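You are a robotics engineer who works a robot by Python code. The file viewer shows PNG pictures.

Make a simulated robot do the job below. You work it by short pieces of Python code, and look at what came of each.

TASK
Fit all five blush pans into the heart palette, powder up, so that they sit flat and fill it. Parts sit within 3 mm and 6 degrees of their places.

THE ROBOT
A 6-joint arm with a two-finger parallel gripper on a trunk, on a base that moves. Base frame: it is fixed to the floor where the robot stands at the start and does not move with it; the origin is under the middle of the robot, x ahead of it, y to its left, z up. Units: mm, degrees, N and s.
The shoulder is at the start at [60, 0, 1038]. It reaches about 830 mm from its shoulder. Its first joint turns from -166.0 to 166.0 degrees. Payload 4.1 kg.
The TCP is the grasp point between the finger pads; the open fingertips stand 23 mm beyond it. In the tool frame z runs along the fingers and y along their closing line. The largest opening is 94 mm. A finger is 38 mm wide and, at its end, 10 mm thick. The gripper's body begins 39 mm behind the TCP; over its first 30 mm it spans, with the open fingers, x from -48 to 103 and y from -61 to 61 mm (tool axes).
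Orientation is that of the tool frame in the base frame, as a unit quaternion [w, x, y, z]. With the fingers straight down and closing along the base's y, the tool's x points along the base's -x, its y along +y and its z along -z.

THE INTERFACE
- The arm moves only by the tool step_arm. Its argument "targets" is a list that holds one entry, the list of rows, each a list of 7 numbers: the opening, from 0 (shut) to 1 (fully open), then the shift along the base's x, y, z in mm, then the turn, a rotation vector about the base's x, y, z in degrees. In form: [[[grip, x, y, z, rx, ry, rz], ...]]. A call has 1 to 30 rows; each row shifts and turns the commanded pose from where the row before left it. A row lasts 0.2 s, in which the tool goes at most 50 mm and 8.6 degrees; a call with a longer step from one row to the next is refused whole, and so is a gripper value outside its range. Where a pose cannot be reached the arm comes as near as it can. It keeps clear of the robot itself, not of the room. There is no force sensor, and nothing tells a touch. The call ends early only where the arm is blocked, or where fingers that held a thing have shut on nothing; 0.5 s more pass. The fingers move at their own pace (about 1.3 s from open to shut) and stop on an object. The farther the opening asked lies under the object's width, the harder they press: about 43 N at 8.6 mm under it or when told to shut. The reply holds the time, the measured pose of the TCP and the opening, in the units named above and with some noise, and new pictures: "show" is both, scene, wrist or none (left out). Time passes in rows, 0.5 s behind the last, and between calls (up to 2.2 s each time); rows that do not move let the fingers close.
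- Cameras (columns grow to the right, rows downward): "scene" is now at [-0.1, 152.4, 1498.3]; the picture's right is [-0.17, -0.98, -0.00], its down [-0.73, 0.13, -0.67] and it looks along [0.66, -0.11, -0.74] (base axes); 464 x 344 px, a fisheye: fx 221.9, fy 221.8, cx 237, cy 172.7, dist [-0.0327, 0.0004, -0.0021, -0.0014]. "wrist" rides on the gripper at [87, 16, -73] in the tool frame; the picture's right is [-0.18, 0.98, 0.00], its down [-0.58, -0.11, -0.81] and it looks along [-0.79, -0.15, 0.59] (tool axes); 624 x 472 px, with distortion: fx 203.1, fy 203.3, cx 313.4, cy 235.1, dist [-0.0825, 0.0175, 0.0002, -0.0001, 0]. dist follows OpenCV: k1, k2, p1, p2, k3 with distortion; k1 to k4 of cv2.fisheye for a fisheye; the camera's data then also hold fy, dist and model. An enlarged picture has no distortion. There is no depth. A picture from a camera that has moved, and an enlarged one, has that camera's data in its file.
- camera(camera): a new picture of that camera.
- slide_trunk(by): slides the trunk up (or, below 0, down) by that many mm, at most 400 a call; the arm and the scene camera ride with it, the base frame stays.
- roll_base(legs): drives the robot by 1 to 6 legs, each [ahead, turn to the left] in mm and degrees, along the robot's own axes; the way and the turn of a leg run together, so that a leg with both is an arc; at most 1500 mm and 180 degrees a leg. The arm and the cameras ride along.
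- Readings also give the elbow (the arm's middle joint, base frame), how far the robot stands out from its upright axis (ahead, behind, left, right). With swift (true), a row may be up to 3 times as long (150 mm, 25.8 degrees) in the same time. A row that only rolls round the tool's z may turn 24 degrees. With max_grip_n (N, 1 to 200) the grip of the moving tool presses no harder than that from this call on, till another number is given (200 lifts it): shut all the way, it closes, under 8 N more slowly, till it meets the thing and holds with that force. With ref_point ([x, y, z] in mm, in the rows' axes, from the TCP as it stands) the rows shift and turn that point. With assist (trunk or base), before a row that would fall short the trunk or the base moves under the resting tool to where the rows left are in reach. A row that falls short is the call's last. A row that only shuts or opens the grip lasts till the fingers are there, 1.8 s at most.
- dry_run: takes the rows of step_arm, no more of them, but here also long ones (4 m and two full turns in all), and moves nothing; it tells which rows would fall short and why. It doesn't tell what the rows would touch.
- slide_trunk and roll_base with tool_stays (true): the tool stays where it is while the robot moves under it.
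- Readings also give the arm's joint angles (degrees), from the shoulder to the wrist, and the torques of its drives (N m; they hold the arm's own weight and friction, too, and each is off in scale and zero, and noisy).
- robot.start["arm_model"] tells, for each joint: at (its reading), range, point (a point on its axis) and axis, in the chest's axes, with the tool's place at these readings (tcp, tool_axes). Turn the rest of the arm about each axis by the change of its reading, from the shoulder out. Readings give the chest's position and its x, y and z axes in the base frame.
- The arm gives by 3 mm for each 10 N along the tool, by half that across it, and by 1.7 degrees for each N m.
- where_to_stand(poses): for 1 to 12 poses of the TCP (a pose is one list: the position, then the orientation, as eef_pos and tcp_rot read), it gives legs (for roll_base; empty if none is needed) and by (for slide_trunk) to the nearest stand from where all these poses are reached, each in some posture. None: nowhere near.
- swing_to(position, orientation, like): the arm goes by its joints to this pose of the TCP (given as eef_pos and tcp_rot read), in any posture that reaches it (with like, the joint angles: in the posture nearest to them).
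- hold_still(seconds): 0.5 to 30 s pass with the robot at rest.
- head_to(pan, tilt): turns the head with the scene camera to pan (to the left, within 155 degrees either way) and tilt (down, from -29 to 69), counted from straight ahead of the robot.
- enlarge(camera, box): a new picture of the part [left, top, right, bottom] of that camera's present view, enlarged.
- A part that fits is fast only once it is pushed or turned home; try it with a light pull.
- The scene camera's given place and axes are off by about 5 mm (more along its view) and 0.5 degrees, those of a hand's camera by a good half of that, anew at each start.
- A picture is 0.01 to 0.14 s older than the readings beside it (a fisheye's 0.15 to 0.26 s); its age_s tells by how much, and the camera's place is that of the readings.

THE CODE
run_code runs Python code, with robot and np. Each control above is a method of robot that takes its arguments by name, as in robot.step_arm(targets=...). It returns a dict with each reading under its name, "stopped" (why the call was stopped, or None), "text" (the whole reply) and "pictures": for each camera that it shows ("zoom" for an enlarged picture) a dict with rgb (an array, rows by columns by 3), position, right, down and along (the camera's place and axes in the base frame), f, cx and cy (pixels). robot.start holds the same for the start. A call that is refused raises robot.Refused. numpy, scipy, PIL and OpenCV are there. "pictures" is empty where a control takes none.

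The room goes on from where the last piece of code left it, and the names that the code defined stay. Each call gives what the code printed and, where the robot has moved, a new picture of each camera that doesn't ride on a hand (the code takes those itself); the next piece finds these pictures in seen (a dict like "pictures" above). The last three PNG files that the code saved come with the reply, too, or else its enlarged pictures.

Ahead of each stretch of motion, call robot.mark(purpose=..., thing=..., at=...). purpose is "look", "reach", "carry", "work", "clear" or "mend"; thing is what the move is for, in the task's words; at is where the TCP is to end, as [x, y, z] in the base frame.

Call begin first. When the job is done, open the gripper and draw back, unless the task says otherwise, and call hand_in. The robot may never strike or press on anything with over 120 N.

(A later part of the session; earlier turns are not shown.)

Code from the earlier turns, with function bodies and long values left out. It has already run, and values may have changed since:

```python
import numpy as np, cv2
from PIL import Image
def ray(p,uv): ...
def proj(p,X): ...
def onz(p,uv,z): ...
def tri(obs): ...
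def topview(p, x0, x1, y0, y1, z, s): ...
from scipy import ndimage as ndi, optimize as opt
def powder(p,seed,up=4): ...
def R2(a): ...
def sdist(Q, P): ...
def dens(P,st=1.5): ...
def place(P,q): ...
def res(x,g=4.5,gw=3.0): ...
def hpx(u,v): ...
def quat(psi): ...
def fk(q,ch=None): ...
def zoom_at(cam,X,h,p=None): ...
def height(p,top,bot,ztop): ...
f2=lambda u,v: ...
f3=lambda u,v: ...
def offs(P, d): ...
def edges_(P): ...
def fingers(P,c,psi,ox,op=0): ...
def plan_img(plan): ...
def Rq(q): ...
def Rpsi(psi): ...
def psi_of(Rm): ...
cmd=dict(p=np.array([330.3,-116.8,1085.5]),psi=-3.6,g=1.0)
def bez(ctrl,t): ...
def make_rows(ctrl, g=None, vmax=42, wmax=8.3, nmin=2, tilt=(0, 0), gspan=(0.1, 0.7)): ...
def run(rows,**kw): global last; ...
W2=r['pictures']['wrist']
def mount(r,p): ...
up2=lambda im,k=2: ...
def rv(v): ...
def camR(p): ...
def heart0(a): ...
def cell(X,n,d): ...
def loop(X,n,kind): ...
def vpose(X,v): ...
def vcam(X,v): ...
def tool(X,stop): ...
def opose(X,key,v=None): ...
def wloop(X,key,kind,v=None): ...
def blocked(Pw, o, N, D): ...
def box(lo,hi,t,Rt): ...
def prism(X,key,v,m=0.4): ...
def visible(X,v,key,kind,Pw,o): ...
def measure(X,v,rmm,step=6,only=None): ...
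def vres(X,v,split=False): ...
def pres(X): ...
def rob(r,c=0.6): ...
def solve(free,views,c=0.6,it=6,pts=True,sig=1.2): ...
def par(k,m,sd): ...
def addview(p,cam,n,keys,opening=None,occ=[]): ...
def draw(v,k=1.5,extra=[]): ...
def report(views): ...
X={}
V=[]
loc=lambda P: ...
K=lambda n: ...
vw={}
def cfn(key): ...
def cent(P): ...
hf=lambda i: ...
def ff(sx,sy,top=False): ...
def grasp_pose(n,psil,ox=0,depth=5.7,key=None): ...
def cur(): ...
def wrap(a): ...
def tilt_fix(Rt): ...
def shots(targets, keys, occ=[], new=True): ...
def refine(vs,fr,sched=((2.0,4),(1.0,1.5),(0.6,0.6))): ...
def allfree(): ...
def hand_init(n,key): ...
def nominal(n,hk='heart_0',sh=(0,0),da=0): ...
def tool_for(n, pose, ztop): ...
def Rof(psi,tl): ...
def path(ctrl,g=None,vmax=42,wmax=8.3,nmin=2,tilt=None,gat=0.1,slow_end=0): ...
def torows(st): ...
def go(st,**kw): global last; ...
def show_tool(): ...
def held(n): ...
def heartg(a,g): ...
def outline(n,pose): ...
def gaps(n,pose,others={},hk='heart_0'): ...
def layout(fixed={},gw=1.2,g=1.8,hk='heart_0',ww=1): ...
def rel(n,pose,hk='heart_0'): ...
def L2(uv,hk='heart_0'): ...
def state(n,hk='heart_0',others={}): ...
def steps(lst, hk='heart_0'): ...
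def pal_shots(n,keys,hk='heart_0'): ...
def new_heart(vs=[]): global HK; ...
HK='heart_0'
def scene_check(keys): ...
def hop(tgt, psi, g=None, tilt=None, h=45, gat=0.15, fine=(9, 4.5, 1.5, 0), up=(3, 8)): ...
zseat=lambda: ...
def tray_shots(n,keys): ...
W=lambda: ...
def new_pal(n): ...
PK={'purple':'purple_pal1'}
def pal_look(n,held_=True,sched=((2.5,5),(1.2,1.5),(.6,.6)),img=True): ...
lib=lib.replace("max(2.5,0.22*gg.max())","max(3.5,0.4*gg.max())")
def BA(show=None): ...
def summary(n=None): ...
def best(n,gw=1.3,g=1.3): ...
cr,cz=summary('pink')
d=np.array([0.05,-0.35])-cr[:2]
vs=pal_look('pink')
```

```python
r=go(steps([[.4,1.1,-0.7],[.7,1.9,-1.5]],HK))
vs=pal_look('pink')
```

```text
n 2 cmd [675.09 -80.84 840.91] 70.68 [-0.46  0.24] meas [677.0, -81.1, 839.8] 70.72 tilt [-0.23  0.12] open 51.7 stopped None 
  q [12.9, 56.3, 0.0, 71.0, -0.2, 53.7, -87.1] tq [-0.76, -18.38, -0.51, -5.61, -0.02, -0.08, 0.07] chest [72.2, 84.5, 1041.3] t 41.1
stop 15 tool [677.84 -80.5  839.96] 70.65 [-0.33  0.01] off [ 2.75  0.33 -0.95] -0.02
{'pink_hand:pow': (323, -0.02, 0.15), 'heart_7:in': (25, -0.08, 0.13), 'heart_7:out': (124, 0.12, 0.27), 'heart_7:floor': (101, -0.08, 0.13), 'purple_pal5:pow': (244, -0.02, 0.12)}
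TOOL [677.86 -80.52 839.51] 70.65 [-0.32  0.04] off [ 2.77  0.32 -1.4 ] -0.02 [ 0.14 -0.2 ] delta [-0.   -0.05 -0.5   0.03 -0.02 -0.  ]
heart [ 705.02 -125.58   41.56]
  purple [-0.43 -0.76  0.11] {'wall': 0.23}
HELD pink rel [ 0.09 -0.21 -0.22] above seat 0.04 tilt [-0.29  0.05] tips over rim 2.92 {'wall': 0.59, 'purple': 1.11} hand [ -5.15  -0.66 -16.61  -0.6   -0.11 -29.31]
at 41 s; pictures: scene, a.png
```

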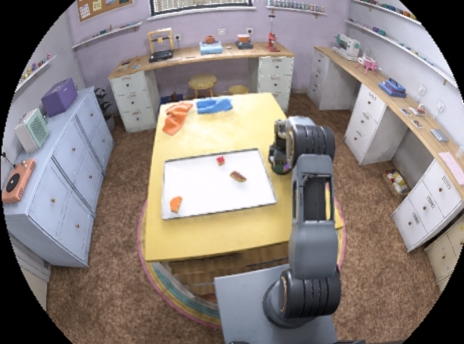

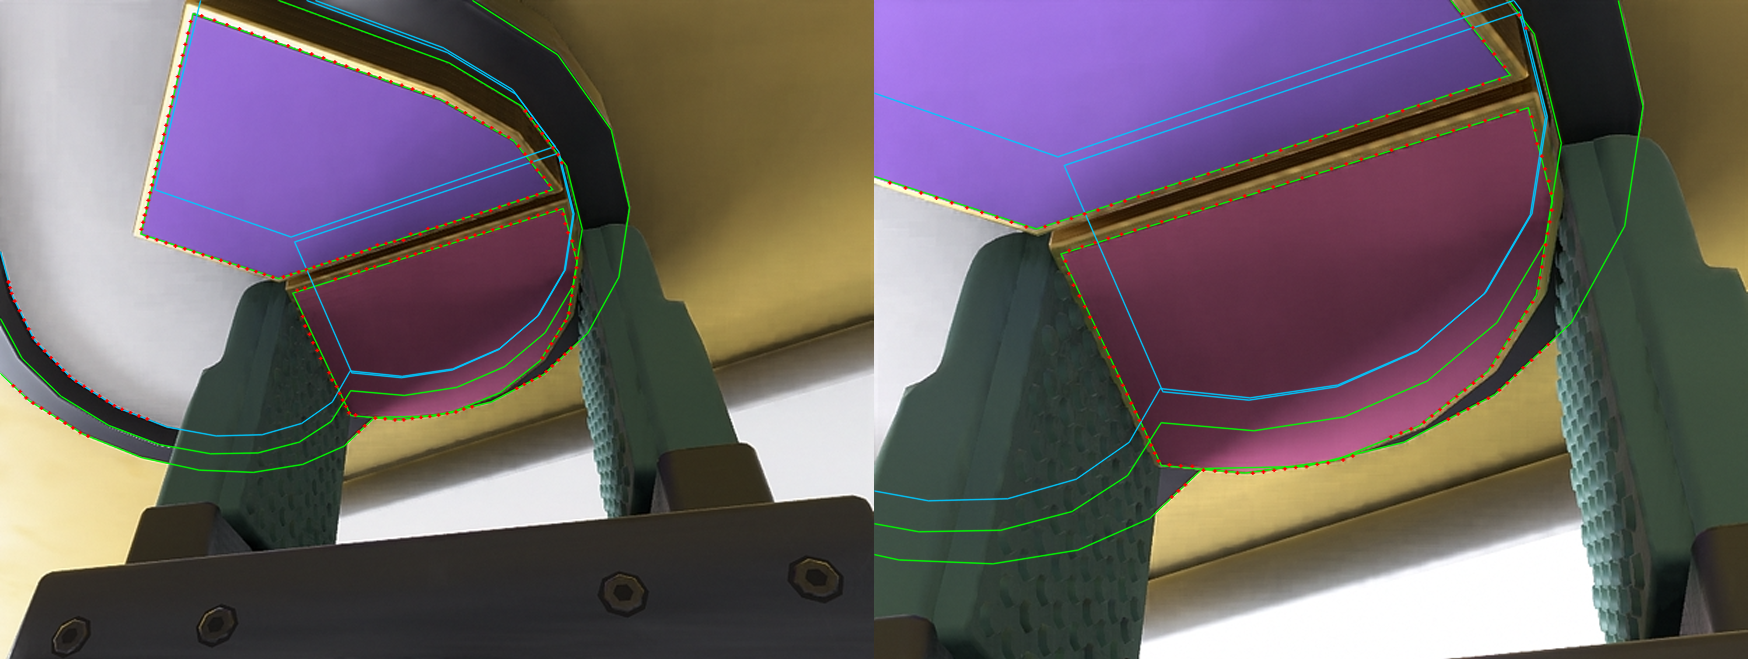

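```python
def release(n,g,sh=None):
    to,ya,_=held(n);t,_=cur()
    robot.mark(purpose='clear',thing=n+' blush pan',at=[float(v) for v in t])
    st=steps([sh],HK) if sh is not None else []
    st.append(dict(st[-1] if st else cmd,g=g));go(st)
    par(n+'_pal0',[*to[:2],ya],3);PK[n]=n+'_pal0'
    return pal_look(n,False)
vs=release('pink',0.65,[-.3,.7,0])
sv=scene_check(['red_tray','brown_tray','orange_tray'])
gp,gpsi,w=grasp_pose('red',-89,ox=-4,depth=6);print(gp,gpsi,w)
def foot(gp,psi,op,z):
    ex=R2(psi)@[-1,0];ey=R2(psi)@[0,1]
    return [np.array([np.r_[gp[:2]+ex*a+ey*sg*(op/2+b),z] for a,b in [(-19,0),(19,0),(19,10.5),(-19,10.5)]]) for sg in(1,-1)]
v2=dict(vw['w2','purple'],p=W2,keys=['red_tray'],obs=[])
Image.fromarray(np.hstack([draw(sv[0],2,foot(gp,gpsi,52,815))[:900],draw(v2,3,foot(gp,gpsi,52,815))[:900,600:1500]])).save('b.png')
```

```text
n 2 cmd [674.4  -80.51 840.91] 70.68 [-0.46  0.24] meas [676.5, -80.3, 841.0] 70.72 tilt [-0.16  0.03] open 60.9 stopped None 
  q [12.9, 55.9, 0.0, 71.6, -0.2, 53.4, -87.1] tq [-0.52, -17.84, -0.54, -6.06, -0.1, 0.05, 0.12] chest [72.2, 84.6, 1041.3] t 42.0
stop 16 tool [676.36 -80.2  840.88] 70.7 [-0.27 -0.01] off [ 1.96  0.31 -0.03] 0.02
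{'heart_8:in': (25, -0.15, 0.24), 'heart_8:out': (159, 0.02, 0.25), 'heart_8:floor': (97, -0.1, 0.12), 'purple_pal6:pow': (244, -0.02, 0.16), 'pink_pal1:pow': (312, 0.09, 0.2)}
TOOL [676.38 -80.15 840.22] 70.7 [-0.27  0.03] off [ 1.98  0.36 -0.69] 0.02 [ 0.19 -0.21] delta [ 0.02  0.   -0.71  0.04  0.01 -0.  ]
heart [ 705.06 -125.6    41.6 ]
  purple [-0.42 -0.75  0.12] {'wall': 0.24, 'pink': 1.11}
  pink [-0.34  0.17  0.15] {'wall': 0.38, 'purple': 1.11}
s16 [('red_tray', 'pow', 32, -0.15, 0.15)]
s16 [('brown_tr', 'pow', 45, 0.2, 0.2)]
s16 [('orange_t', 'pow', 57, -0.09, 0.15)]
[-0.04  0.02  0.02  0.   -0.    0.01]
[773.9  151.82 835.42] 101.33943149334783 39.70853694648642
at 42 s; pictures: scene, a.png, b.png
```

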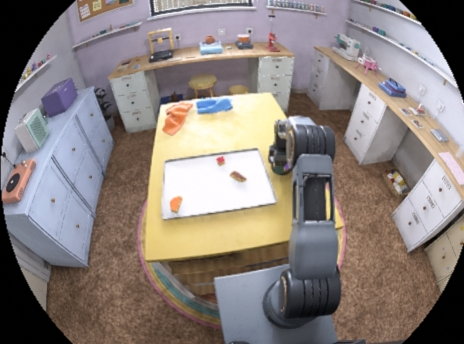

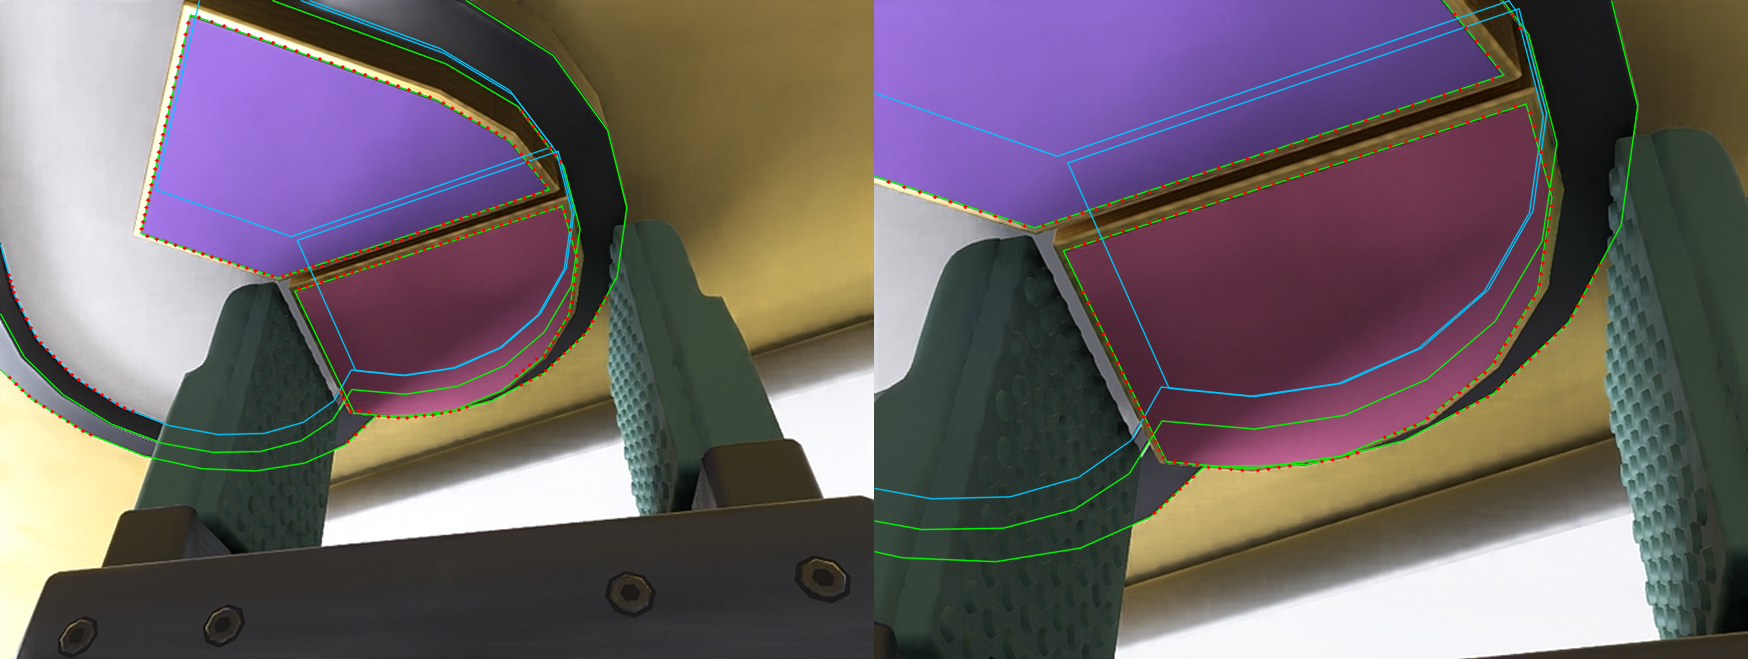

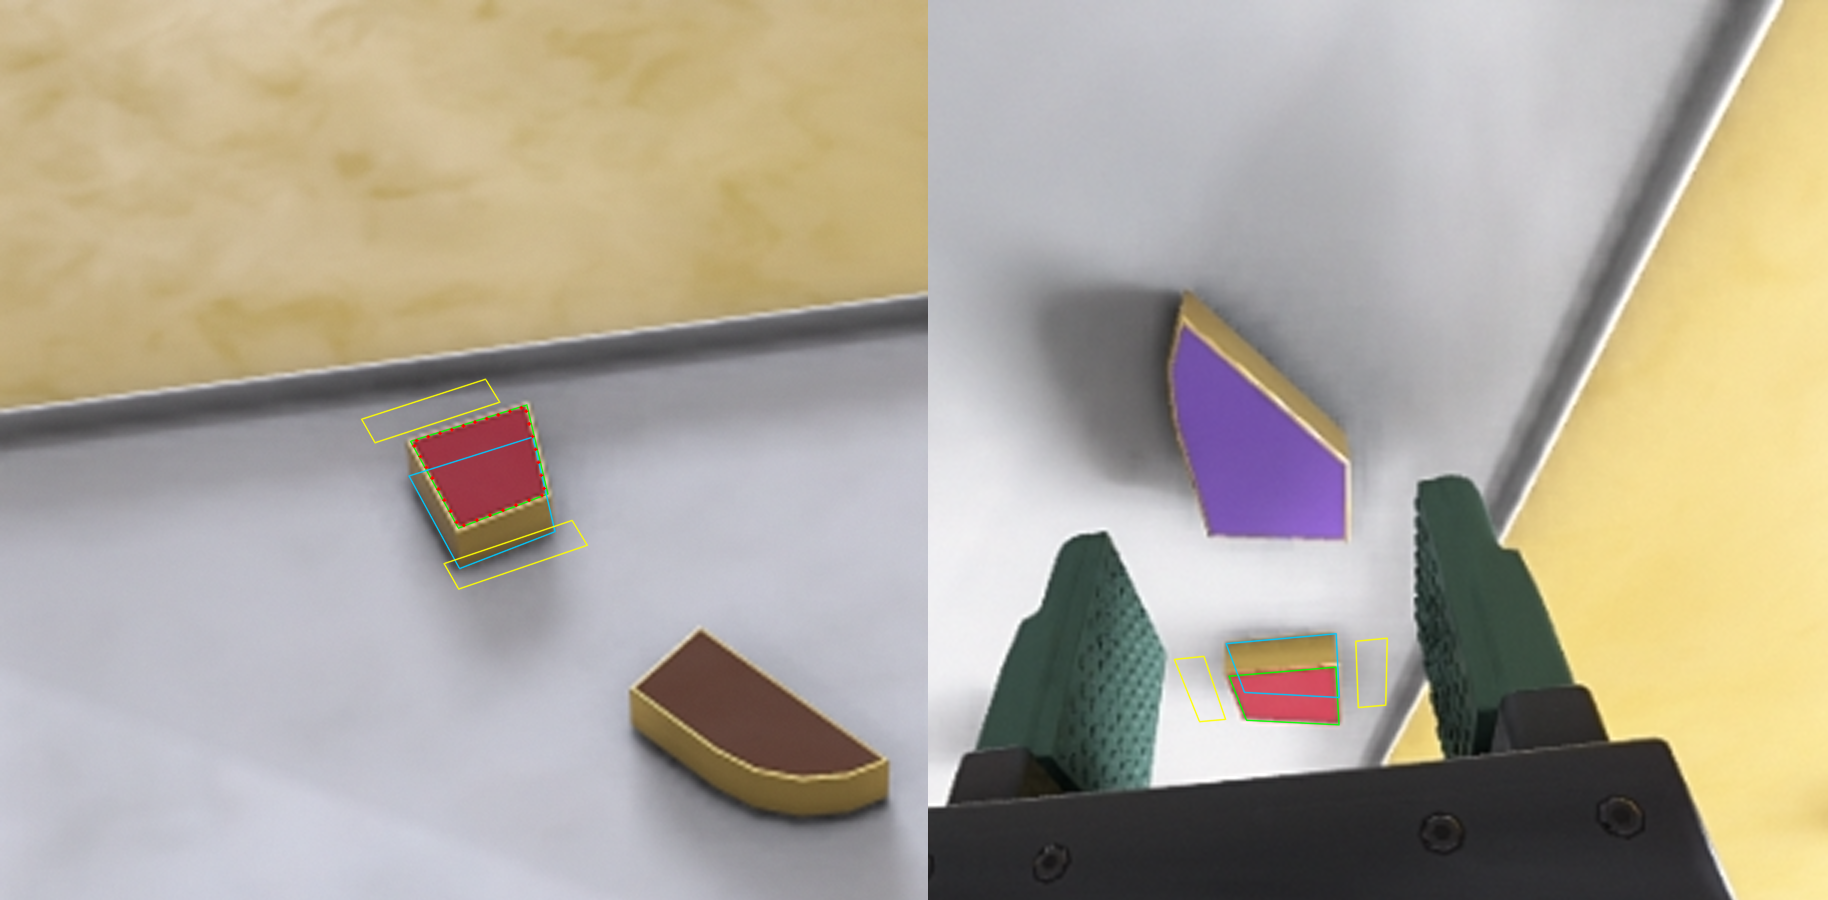

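```python
st=hop(gp-[3.2,-0.5,-1.2],gpsi,g=0.575,tilt=(-0.5,0),h=28,fine=(14,7,2.5,0),up=(4,10),gat=0.3)
print(len(st),robot.dry_run(targets=[torows(st)])['text'])
robot.mark(purpose='reach',thing='red blush pan',at=[float(v) for v in gp])
r=go(st)
vs=tray_shots('red',['red_tray'])
refine(vs,[W(),'red_tray'],((3,8),(2,4),(1,1.5),(.6,.6)));report(vs)
sd=BA(['a','c','d','h','zt','zr','rb','rp','red_tray']);report(vs)
show_tool();print(grasp_pose('red',-89,ox=-4,depth=6))
Image.fromarray(np.hstack([draw(v,1.4) for v in vs[:2]])).save('a.png')
```

```text
14 every row is in reach
n 14 cmd [770.7  152.32 836.62] 101.34 [-0.5  0. ] meas [773.6, 151.7, 833.8] 101.28 tilt [-0.07 -0.09] open 54.3 stopped None 
  q [-9.8, 77.4, 0.0, 30.8, 0.1, 72.5, -95.1] tq [-0.3, -20.85, -0.5, -6.32, -0.09, -0.1, 0.11] chest [72.2, 84.6, 1041.3] t 45.1
stop 17 tool [771.92 149.89 833.75] 101.37 [-0.02 -0.1 ] off [ 1.23 -2.43 -2.87] 0.03
w17 [('red_tray', 'pow', 82, 0.01, 0.17), ('red_tray', 'bot', 25, 0.04, 0.06)]
w17 [('red_tray', 'pow', 89, 0.01, 0.14), ('red_tray', 'bot', 25, -0.04, 0.07)]
{'a': [72.16], 'c': [0.45], 'd': [1.45], 'h': [14.36], 'zt': [818.65], 'zr': [813.99], 'rb': [4.16, 1.54], 'rp': [77.38, -5.6], 'red_tray': [776.15, 148.24, 190.33]}
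w17 [('red_tray', 'pow', 82, 0.03, 0.16), ('red_tray', 'bot', 25, 0.02, 0.06)]
w17 [('red_tray', 'pow', 89, 0.03, 0.17), ('red_tray', 'bot', 25, -0.07, 0.07)]
TOOL [772.68 149.98 834.07] 101.34 [ 0.   -0.05] off [ 1.98 -2.34 -2.55] -0.0 [ 0.5  -0.05] delta [ 0.68  0.03  0.25  0.05 -0.02 -0.03]
(array([773.73, 151.83, 835.44]), np.float64(101.32850685054615), np.float64(39.719346422445525))
at 45 s; pictures: scene, a.png
```

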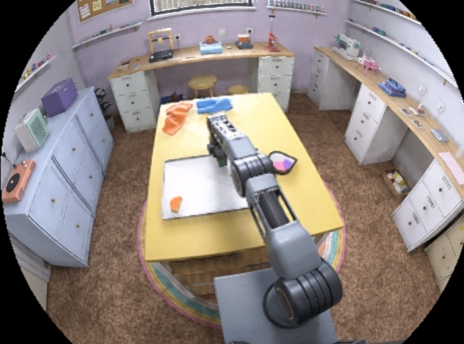

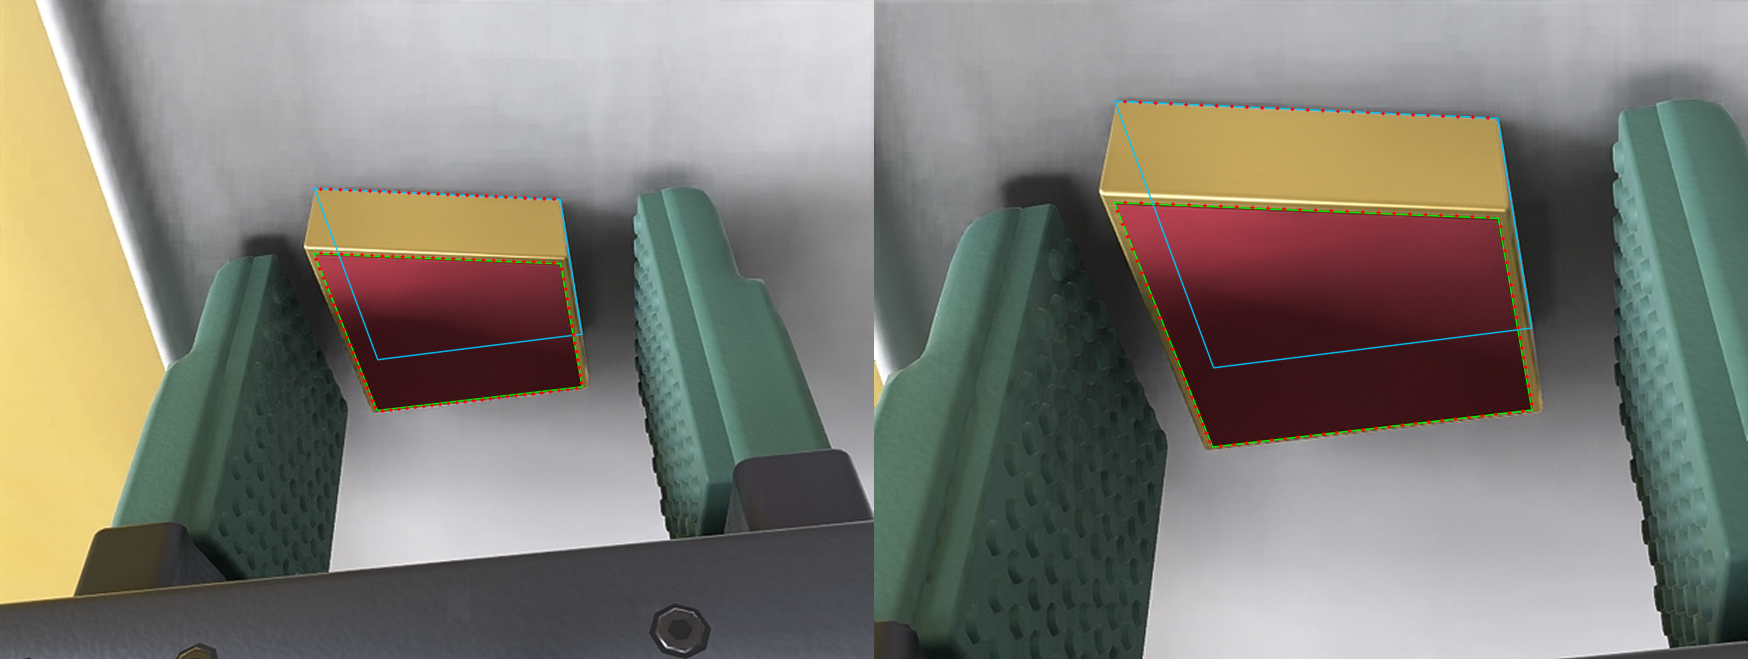

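```python
a=dict(cmd,p=cmd['p']+[0.8,1.8,1.2])
r=go([a,dict(a,g=0)],max_grip_n=18)
vs=tray_shots('red',['red_hand']);hand_init('red','red_tray')
sd=refine(vs,['red_hand'],((3,8),(2,4),(1,1.5),(.6,.6)));report(vs);print(X['red_hand'],sd)
Image.fromarray(np.hstack([draw(v,1.4) for v in vs[:2]])).save('a.png')
```

```text
n 2 cmd [771.5  154.12 837.82] 101.34 [-0.5  0. ] meas [774.8, 153.0, 836.1] 101.45 tilt [0.23 0.1 ] open 38.6 stopped None 
  q [-10.0, 77.6, 0.0, 30.2, 0.2, 72.7, -95.0] tq [-0.3, -20.47, -0.49, -6.15, -0.06, -0.06, 0.07] chest [72.2, 84.6, 1041.3] t 46.7
stop 18 tool [773.15 152.21 836.02] 101.3 [0.24 0.08] off [ 1.66 -1.91 -1.81] -0.04
init [ -4.49  -2.08 -17.37   0.25   0.03  89.03]
w18 [('red_hand', 'pow', 83, 0.05, 0.11), ('red_hand', 'bot', 25, 0.03, 0.06)]
w18 [('red_hand', 'pow', 89, 0.01, 0.15), ('red_hand', 'bot', 25, -0.13, 0.13)]
[ -4.79  -1.71 -17.4    0.17   0.11  88.45] {'red_hand': array([0.07, 0.03, 0.1 , 0.24, 0.13, 0.16])}
at 47 s; pictures: scene, a.png
```

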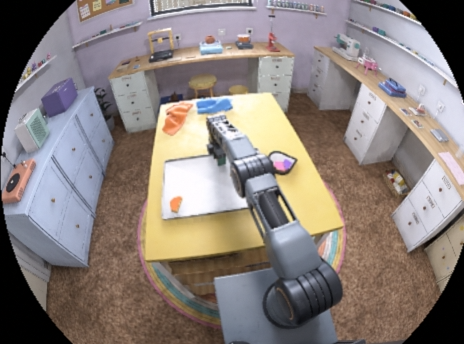

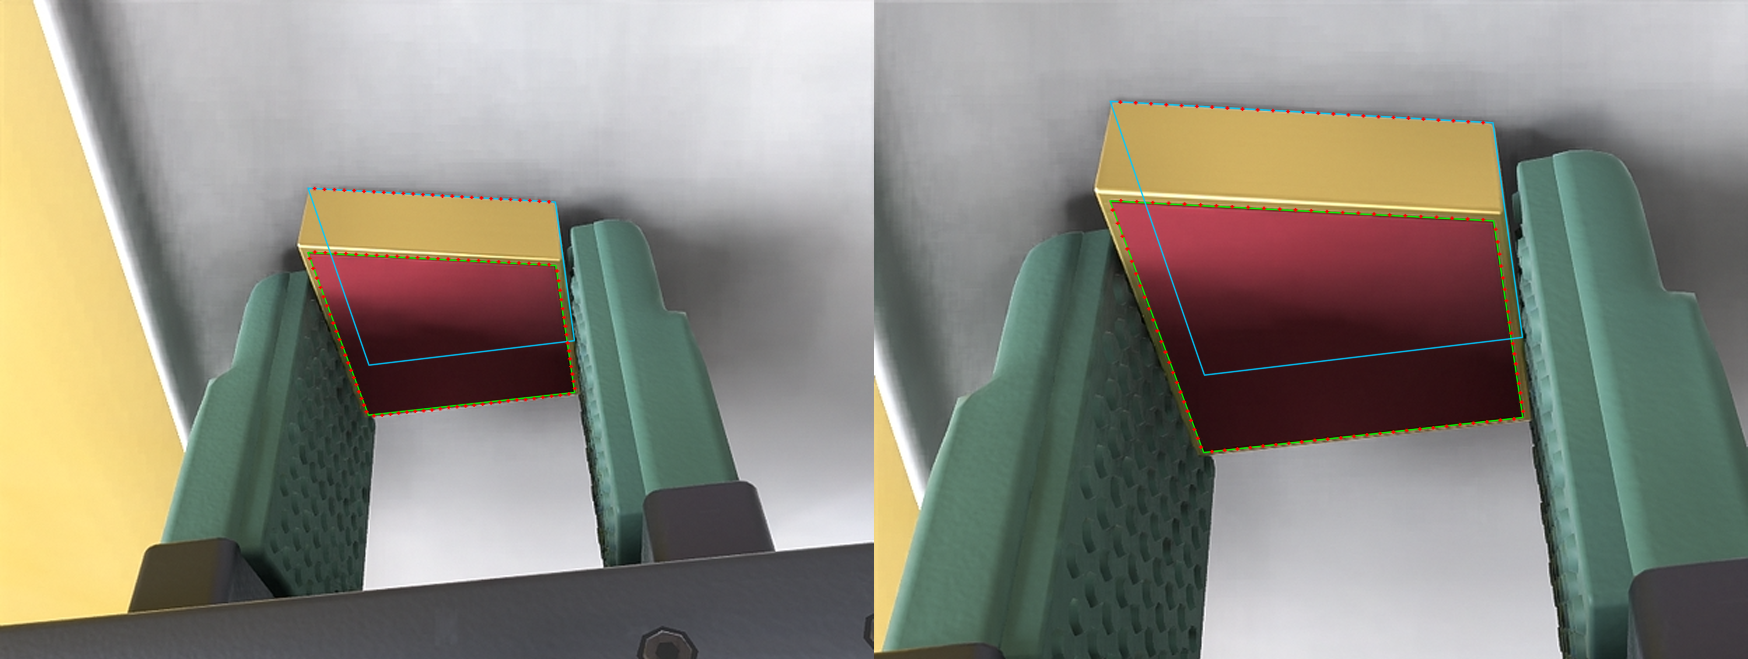

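```python
tp,Rp=tool_for('red',nominal('red',HK,sh=np.array([0.3,-4.0])),zseat());ps_=psi_of(Rp);tl=np.degrees(Rp[:2,2]);print(tp,ps_,tl)
OFF=np.array([2.4,0.3,-1.6])
st=hop(tp-OFF+[0,0,10.5],ps_,tilt=tl-[0.1,-0.2],h=26,fine=(14,7,2.5,0),up=(4,12,24))
print(len(st),robot.dry_run(targets=[torows(st)])['text'])
assert len(st)<=30
robot.mark(purpose='carry',thing='red blush pan',at=[float(v) for v in tool_for('red',nominal('red',HK),zseat())[0]])
r=go(st)
vs=pal_look('red');b=best('red')
```

```text
[ 712.03 -157.1   840.55] -46.86150831723913 [-0.05 -0.2 ]
27 every row is in reach
n 27 cmd [ 709.63 -157.4   852.65] -46.86 [-0.15 -0.  ] meas [711.1, -158.3, 850.8] -46.67 tilt [0. 0.] open 38.6 stopped None 
  q [18.9, 68.2, 0.0, 45.5, -0.3, 66.9, 24.4] tq [-0.7, -20.26, -0.52, -6.35, -0.07, -0.09, 0.08] chest [72.3, 84.5, 1041.3] t 52.5
Traceback (most recent call last):
  File "code49", line 9, in <module>
    vs=pal_look('red');b=best('red')
  File "code41", line 15, in pal_look
    vs=shots([(pn,100),(pn,60),(Lh[14],58),(Lh[6],58),(Lh[0]*.7+Lh[10]*.3,58)],keys)
  File "code23", line 15, in shots
    zz=zoom_at('wrist',Pw,h,p);out.append(addview(zz,'wrist',NS[0],keys,last['opening'],occ))
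  File "code14", line 11, in zoom_at
    return robot.enlarge(camera=cam,box=[int(round(t)) for t in b])['pictures']['zoom']
           ~~~~~~~~~~~~~^^^^^^^^^^^^^^^^^^^^^^^^^^^^^^^^^^^^^^^^^^^
Refused: -39 is not a number from 0 to 472
at 52 s; pictures: scene, 220_zoom.png, 221_zoom.png
```

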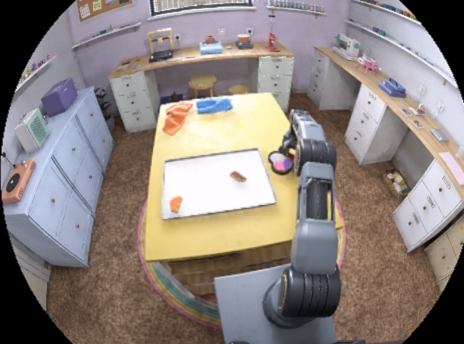

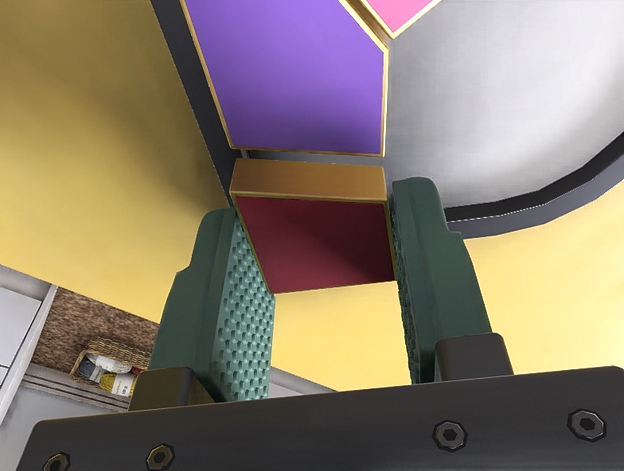

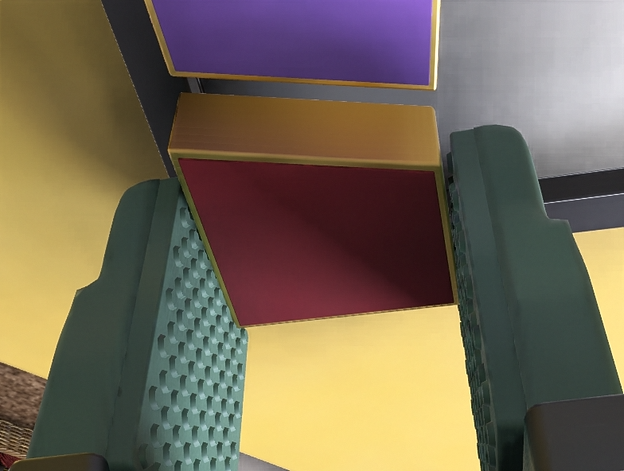

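```python
def zoom_at(cam,Xp,h,p=None):
    if p is None: p=robot.camera(camera=cam)['pictures'][cam]
    u,v=proj(p,Xp)[0];hh,ww=p['rgb'].shape[:2]
    hx=h*(624/471 if cam=='wrist' else 1)
    u=np.clip(u,hx,ww-hx);v=np.clip(v,h,hh-h)
    return robot.enlarge(camera=cam,box=[int(round(t)) for t in [u-hx,v-h,u+hx,v+h]])['pictures']['zoom']
vs=pal_look('red');sd=BA();cr,cz=summary('red');b=best('red')
Image.fromarray(np.vstack([np.hstack([draw(v,1.4) for v in vs[0:2]]),np.hstack([draw(v,1.4) for v in vs[2:4]])])).save('a.png')
```

```text
stop 20 tool [ 711.18 -157.61  851.33] -46.72 [0.03 0.07] off [ 1.54 -0.21 -1.32] 0.14
{'red_hand:pow': (251, 0.07, 0.16), 'red_hand:bot': (74, -0.24, 0.27), 'heart_10:out': (136, 0.0, 0.1), 'heart_10:floor': (79, 0.09, 0.12), 'purple_pal8:pow': (196, -0.05, 0.13), 'pink_pal3:pow': (65, -0.04, 0.26)}
TOOL [ 711.19 -157.69  851.57] -46.72 [0.02 0.07] off [ 1.55 -0.28 -1.08] 0.14 [0.17 0.07] delta [ 0.02 -0.07  0.23 -0.01  0.01 -0.  ]
heart [ 704.94 -125.15   41.63]
  purple [-0.41 -0.64  0.01] {'wall': 0.29, 'pink': 1.15}
  pink [-0.28  0.39  0.21] {'wall': 0.26, 'purple': 1.15}
HELD red rel [-0.88 -4.23  0.12] above seat 11.02 tilt [-0.05 -0.37] tips over rim 14.79 {'wall': -3.58, 'purple': 4.09, 'pink': 29.75} hand [ -4.81  -1.74 -17.4    0.23   0.2   88.47]
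{'a': [72.17], 'c': [0.45], 'cf': [-0.33], 'd': [1.46], 'h': [14.34], 'zt': [818.64], 'zr': [813.92], 'dz': [0.37], 'depth': [5.55], 'wall': [8.33], 'wrist': [-1.09, 2.5, -0.19, 0.04, 0.07, 0.13]}
  purple [-0.42 -0.61  0.02] {'wall': 0.28, 'pink': 1.15}
  pink [-0.29  0.39  0.21] {'wall': 0.25, 'purple': 1.15}
HELD red rel [-0.91 -4.23  0.14] above seat 10.99 tilt [-0.18 -0.34] tips over rim 14.83 {'wall': -3.57, 'purple': 4.12, 'pink': 29.8} hand [ -4.78  -1.76 -17.46   0.29   0.1   88.49]
best [-0.12 -0.41  0.21] {'wall': 0.23, 'purple': 0.21, 'pink': 25.89}
at 52 s; pictures: a.png
```

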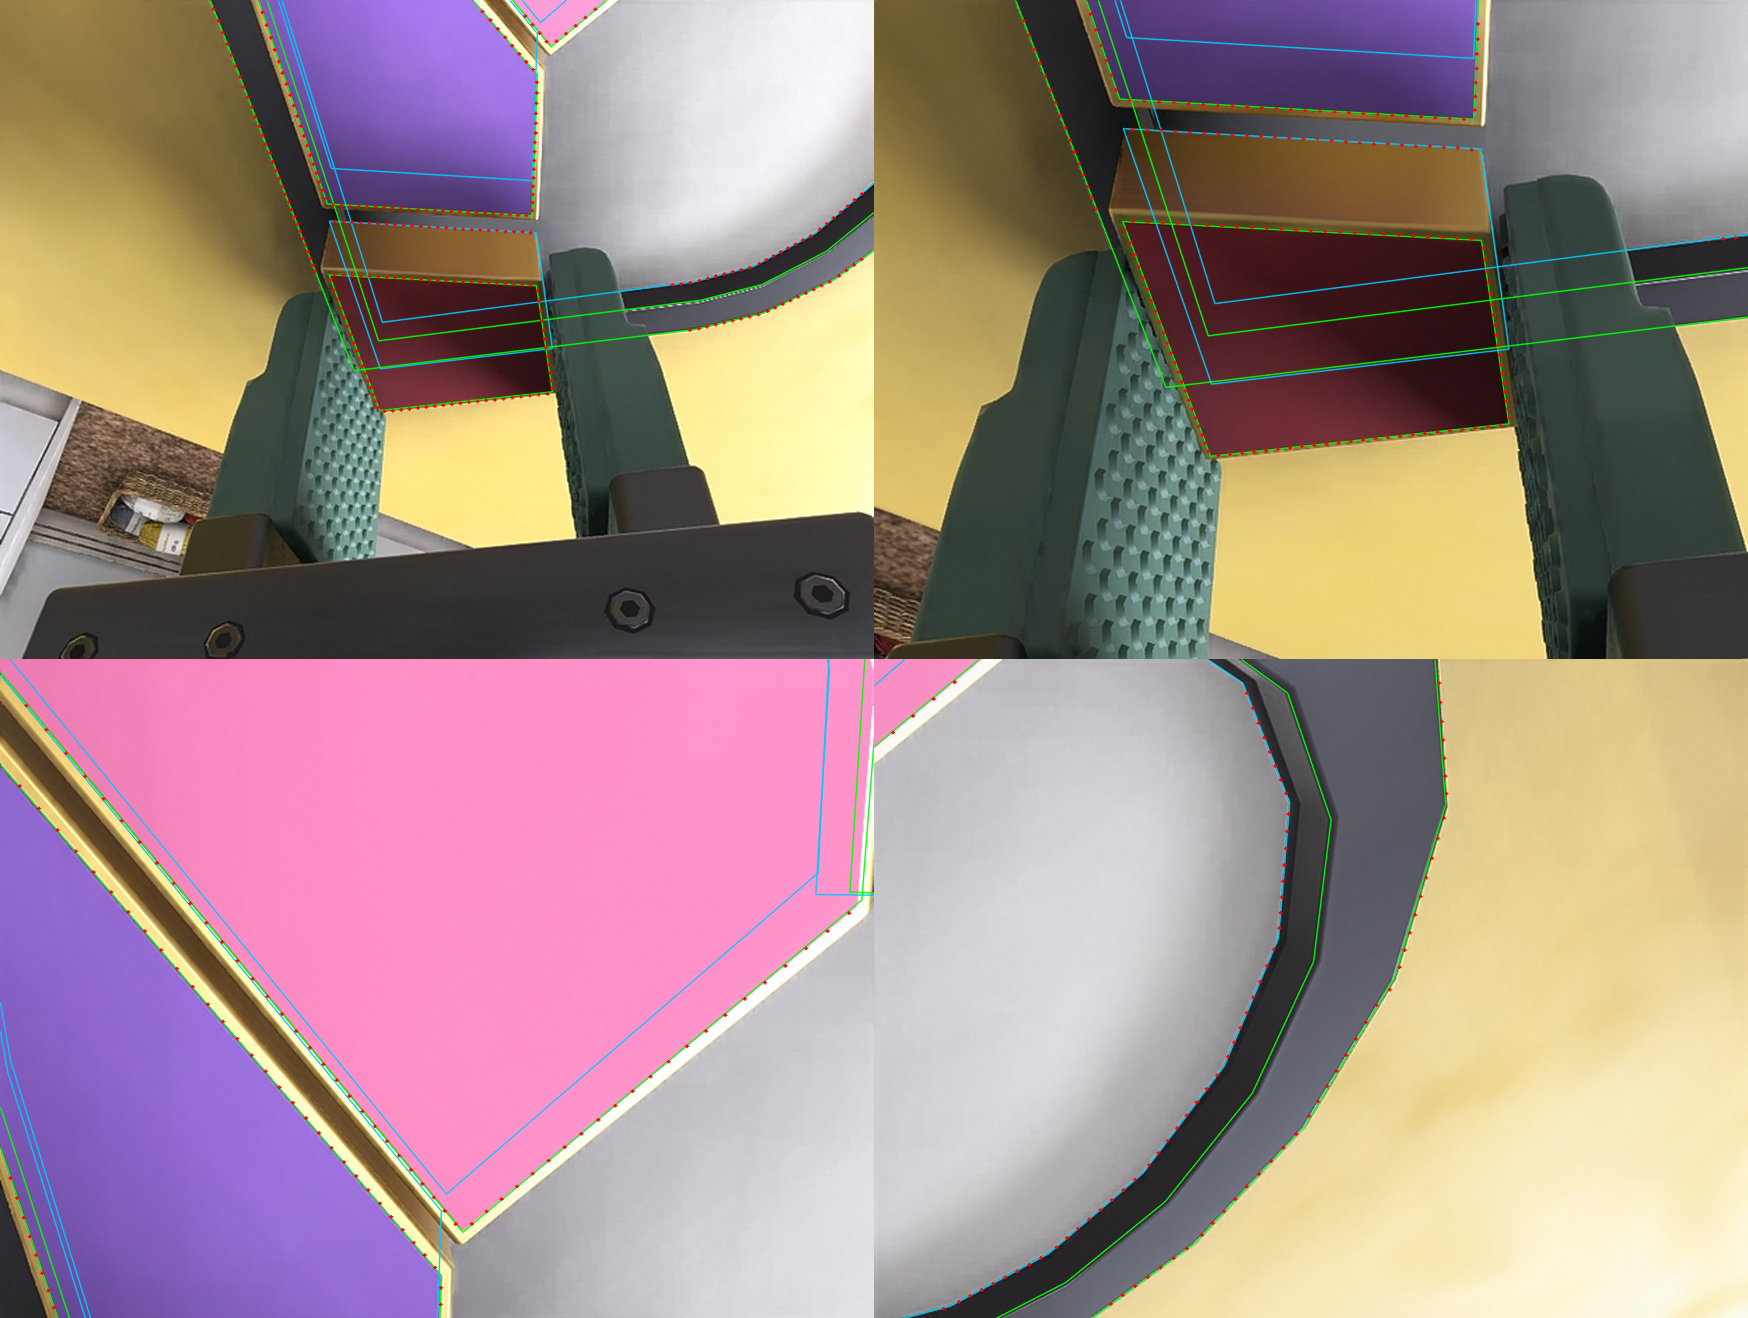

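```python
d=np.array([0.3,0.5])-cr[:2]
r=go(steps([[*(d*.4),-1.2],[*(d*.8),-2.5],[*d,-3.2]],HK))
vs=pal_look('red');b=best('red')
```

```text
n 3 cmd [ 707.4  -153.06  849.45] -46.86 [-0.15 -0.  ] meas [709.9, -153.4, 847.5] -46.67 tilt [0. 0.] open 38.6 stopped None 
  q [18.5, 67.5, 0.0, 47.6, -0.3, 65.7, 24.7] tq [-0.95, -20.28, -0.56, -6.18, -0.07, -0.08, 0.14] chest [72.2, 84.5, 1041.3] t 53.3
stop 21 tool [ 710.04 -153.85  848.85] -46.67 [-0.05  0.01] off [ 2.64 -0.79 -0.6 ] 0.19
{'red_hand:pow': (251, -0.0, 0.06), 'heart_11:out': (130, -0.0, 0.1), 'heart_11:floor': (74, 0.06, 0.1), 'purple_pal9:pow': (199, 0.02, 0.13), 'pink_pal4:pow': (90, -0.26, 0.38)}
TOOL [ 710.04 -153.68  848.6 ] -46.67 [-0.01  0.08] off [ 2.64 -0.62 -0.85] 0.19 [0.14 0.08] delta [-0.05  0.07 -0.18  0.08 -0.04  0.  ]
heart [ 705.55 -126.12   41.67]
  purple [-0.03  0.58  0.19] {'wall': 0.3, 'pink': 0.18}
  pink [-0.27  0.32  0.14] {'wall': 0.31, 'purple': 0.18}
HELD red rel [1.07 0.73 0.17] above seat 8.13 tilt [-0.11 -0.47] tips over rim 11.89 {'wall': 1.38, 'purple': 0.15, 'pink': 24.46} hand [ -4.87  -1.75 -17.39   0.35   0.2   88.51]
best [0.3  0.18 0.17] {'wall': 0.83, 'purple': 0.86, 'pink': 25.17}
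at 53 s; pictures: scene, a.png
```

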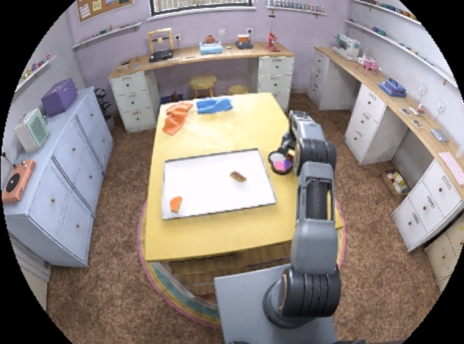

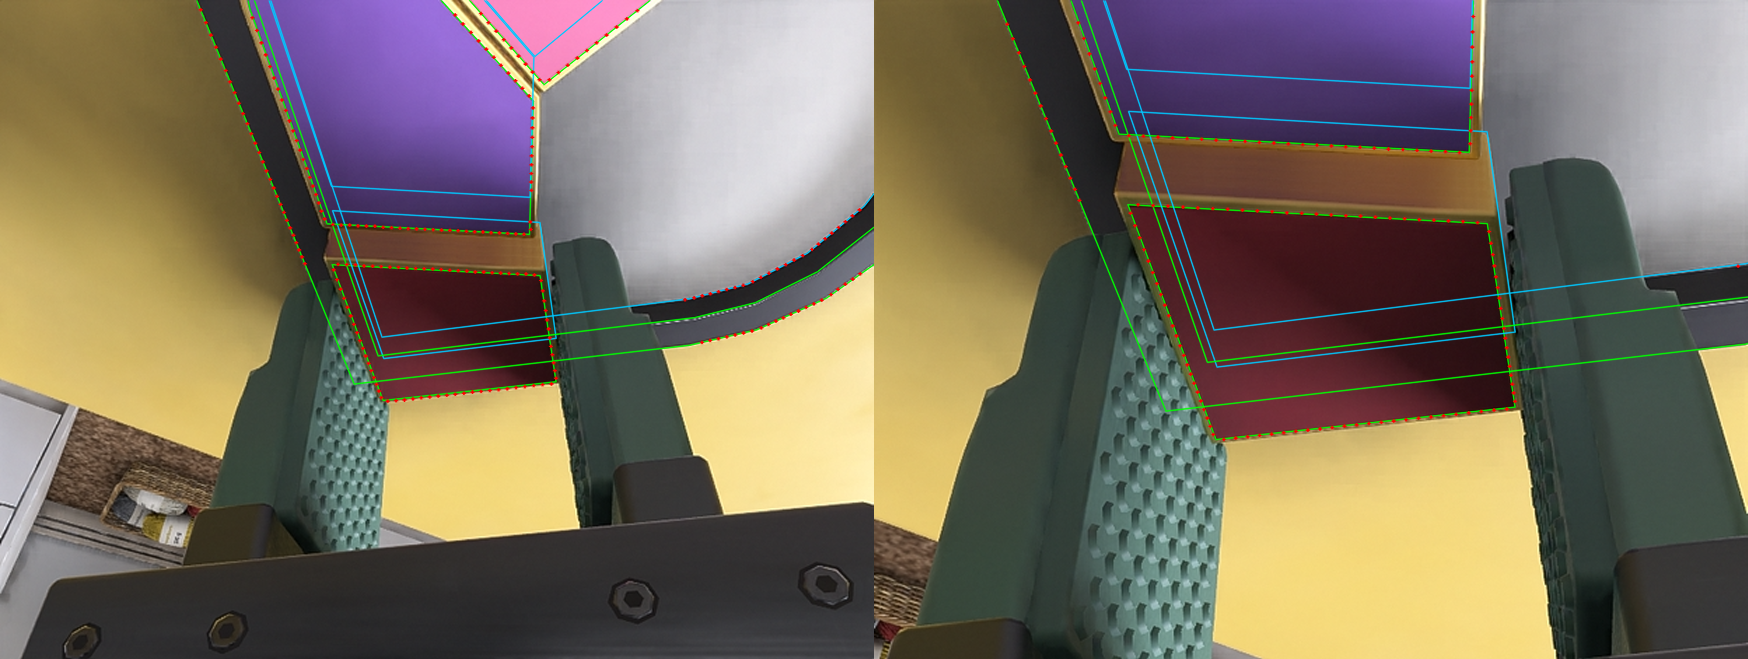

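```python
r=go(steps([[-.3,-.3,-1.2],[-.4,-.35,-3],[-.4,-.35,-5],[-.7,-.6,-6.6],[-1.3,-1.0,-7.6],[-1.7,-1.25,-8.0]],HK))
vs=pal_look('red')
```

```text
n 6 cmd [ 706.96 -155.13  841.45] -46.86 [-0.15 -0.  ] meas [708.5, -156.7, 840.2] -46.67 tilt [-0.11  0.05] open 38.6 stopped None 
  q [18.7, 68.5, 0.0, 46.9, -0.2, 65.4, 24.5] tq [0.62, -19.98, -0.46, -6.74, -0.19, -0.17, 0.09] chest [72.1, 84.6, 1041.3] t 54.7
stop 22 tool [ 710.35 -156.21  839.85] -46.75 [-0.04  0.17] off [ 3.39 -1.09 -1.6 ] 0.11
{'red_hand:pow': (251, -0.0, 0.06), 'heart_12:out': (120, -0.02, 0.11), 'heart_12:floor': (73, -0.01, 0.09), 'purple_pal10:pow': (190, -0.01, 0.12), 'pink_pal5:pow': (70, -0.11, 0.22)}
TOOL [ 710.35 -156.19  840.91] -46.75 [0.04 0.16] off [ 3.39 -1.06 -0.54] 0.11 [0.19 0.16] delta [-0.09  0.03  0.99 -0.01 -0.07 -0.  ]
heart [ 706.29 -126.45   41.58]
  purple [-0.01  0.67  0.19] {'wall': 0.24, 'pink': 0.11}
  pink [-0.32  0.38  0.22] {'wall': 0.24, 'purple': 0.11}
HELD red rel [-0.63 -0.64  0.2 ] above seat 0.43 tilt [-0.19 -0.53] tips over rim 4.2 {'wall': -0.0, 'purple': 1.96, 'pink': 26.21} hand [ -4.85  -1.74 -17.39   0.37   0.16  88.53]
at 55 s; pictures: scene, a.png
```

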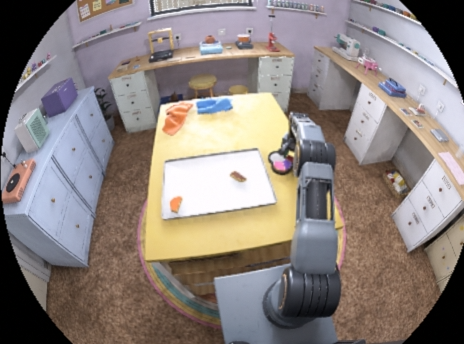

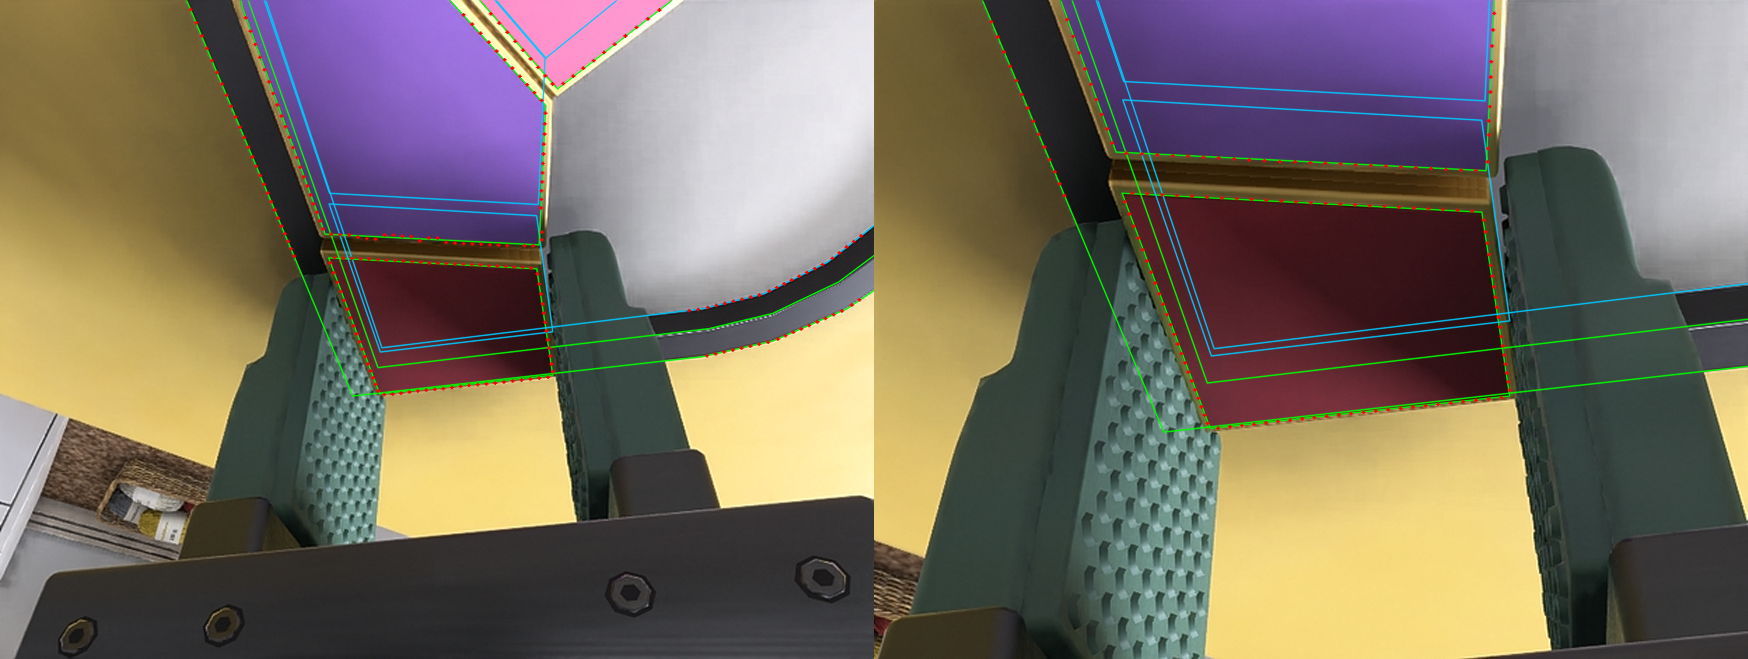

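```python
vs=release('red',0.51)
sv=scene_check(['brown_tray','orange_tray'])
gp,gpsi,w=grasp_pose('brown',-180,ox=-3,depth=5.5);print(gp,gpsi,w)
```

```text
n 1 cmd [ 706.96 -155.13  841.45] -46.86 [-0.15 -0.  ] meas [708.8, -155.8, 840.7] -46.77 tilt [0.05 0.11] open 47.4 stopped None 
  q [18.8, 68.7, 0.0, 46.7, -0.2, 65.3, 24.5] tq [-0.71, -19.77, -0.5, -6.39, -0.08, -0.03, 0.12] chest [72.2, 84.5, 1041.3] t 55.6
stop 23 tool [ 709.12 -157.23  840.44] -46.79 [-0.02  0.19] off [ 2.16 -2.1  -1.01] 0.07
{'heart_13:out': (124, 0.04, 0.16), 'heart_13:floor': (77, 0.09, 0.15), 'purple_pal11:pow': (186, 0.11, 0.19), 'pink_pal6:pow': (70, -0.11, 0.31), 'red_pal1:pow': (251, -0.19, 0.21)}
TOOL [ 709.48 -157.39  840.52] -46.79 [ 0.11 -0.  ] off [ 2.52 -2.26 -0.92] 0.08 [ 0.26 -0.  ] delta [ 0.2   0.07 -0.28 -0.19 -0.13  0.01]
heart [ 705.11 -127.01   41.67]
  purple [0.05 0.78 0.06] {'wall': 0.23, 'pink': 0.13, 'red': 1.68}
  pink [-0.22  0.52  0.09] {'wall': 0.13, 'purple': 0.13, 'red': 26.16}
  red [-0.51 -0.38 -0.2 ] {'wall': 0.13, 'purple': 1.68, 'pink': 26.16}
s23 [('brown_tr', 'pow', 45, 0.22, 0.22)]
s23 [('orange_t', 'pow', 56, -0.07, 0.16)]
[ 0.07 -0.   -0.03  0.    0.    0.01]
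[670.94 101.13 835.92] 32.401526462786734 28.91749301921198
at 56 s; pictures: scene, a.png
```

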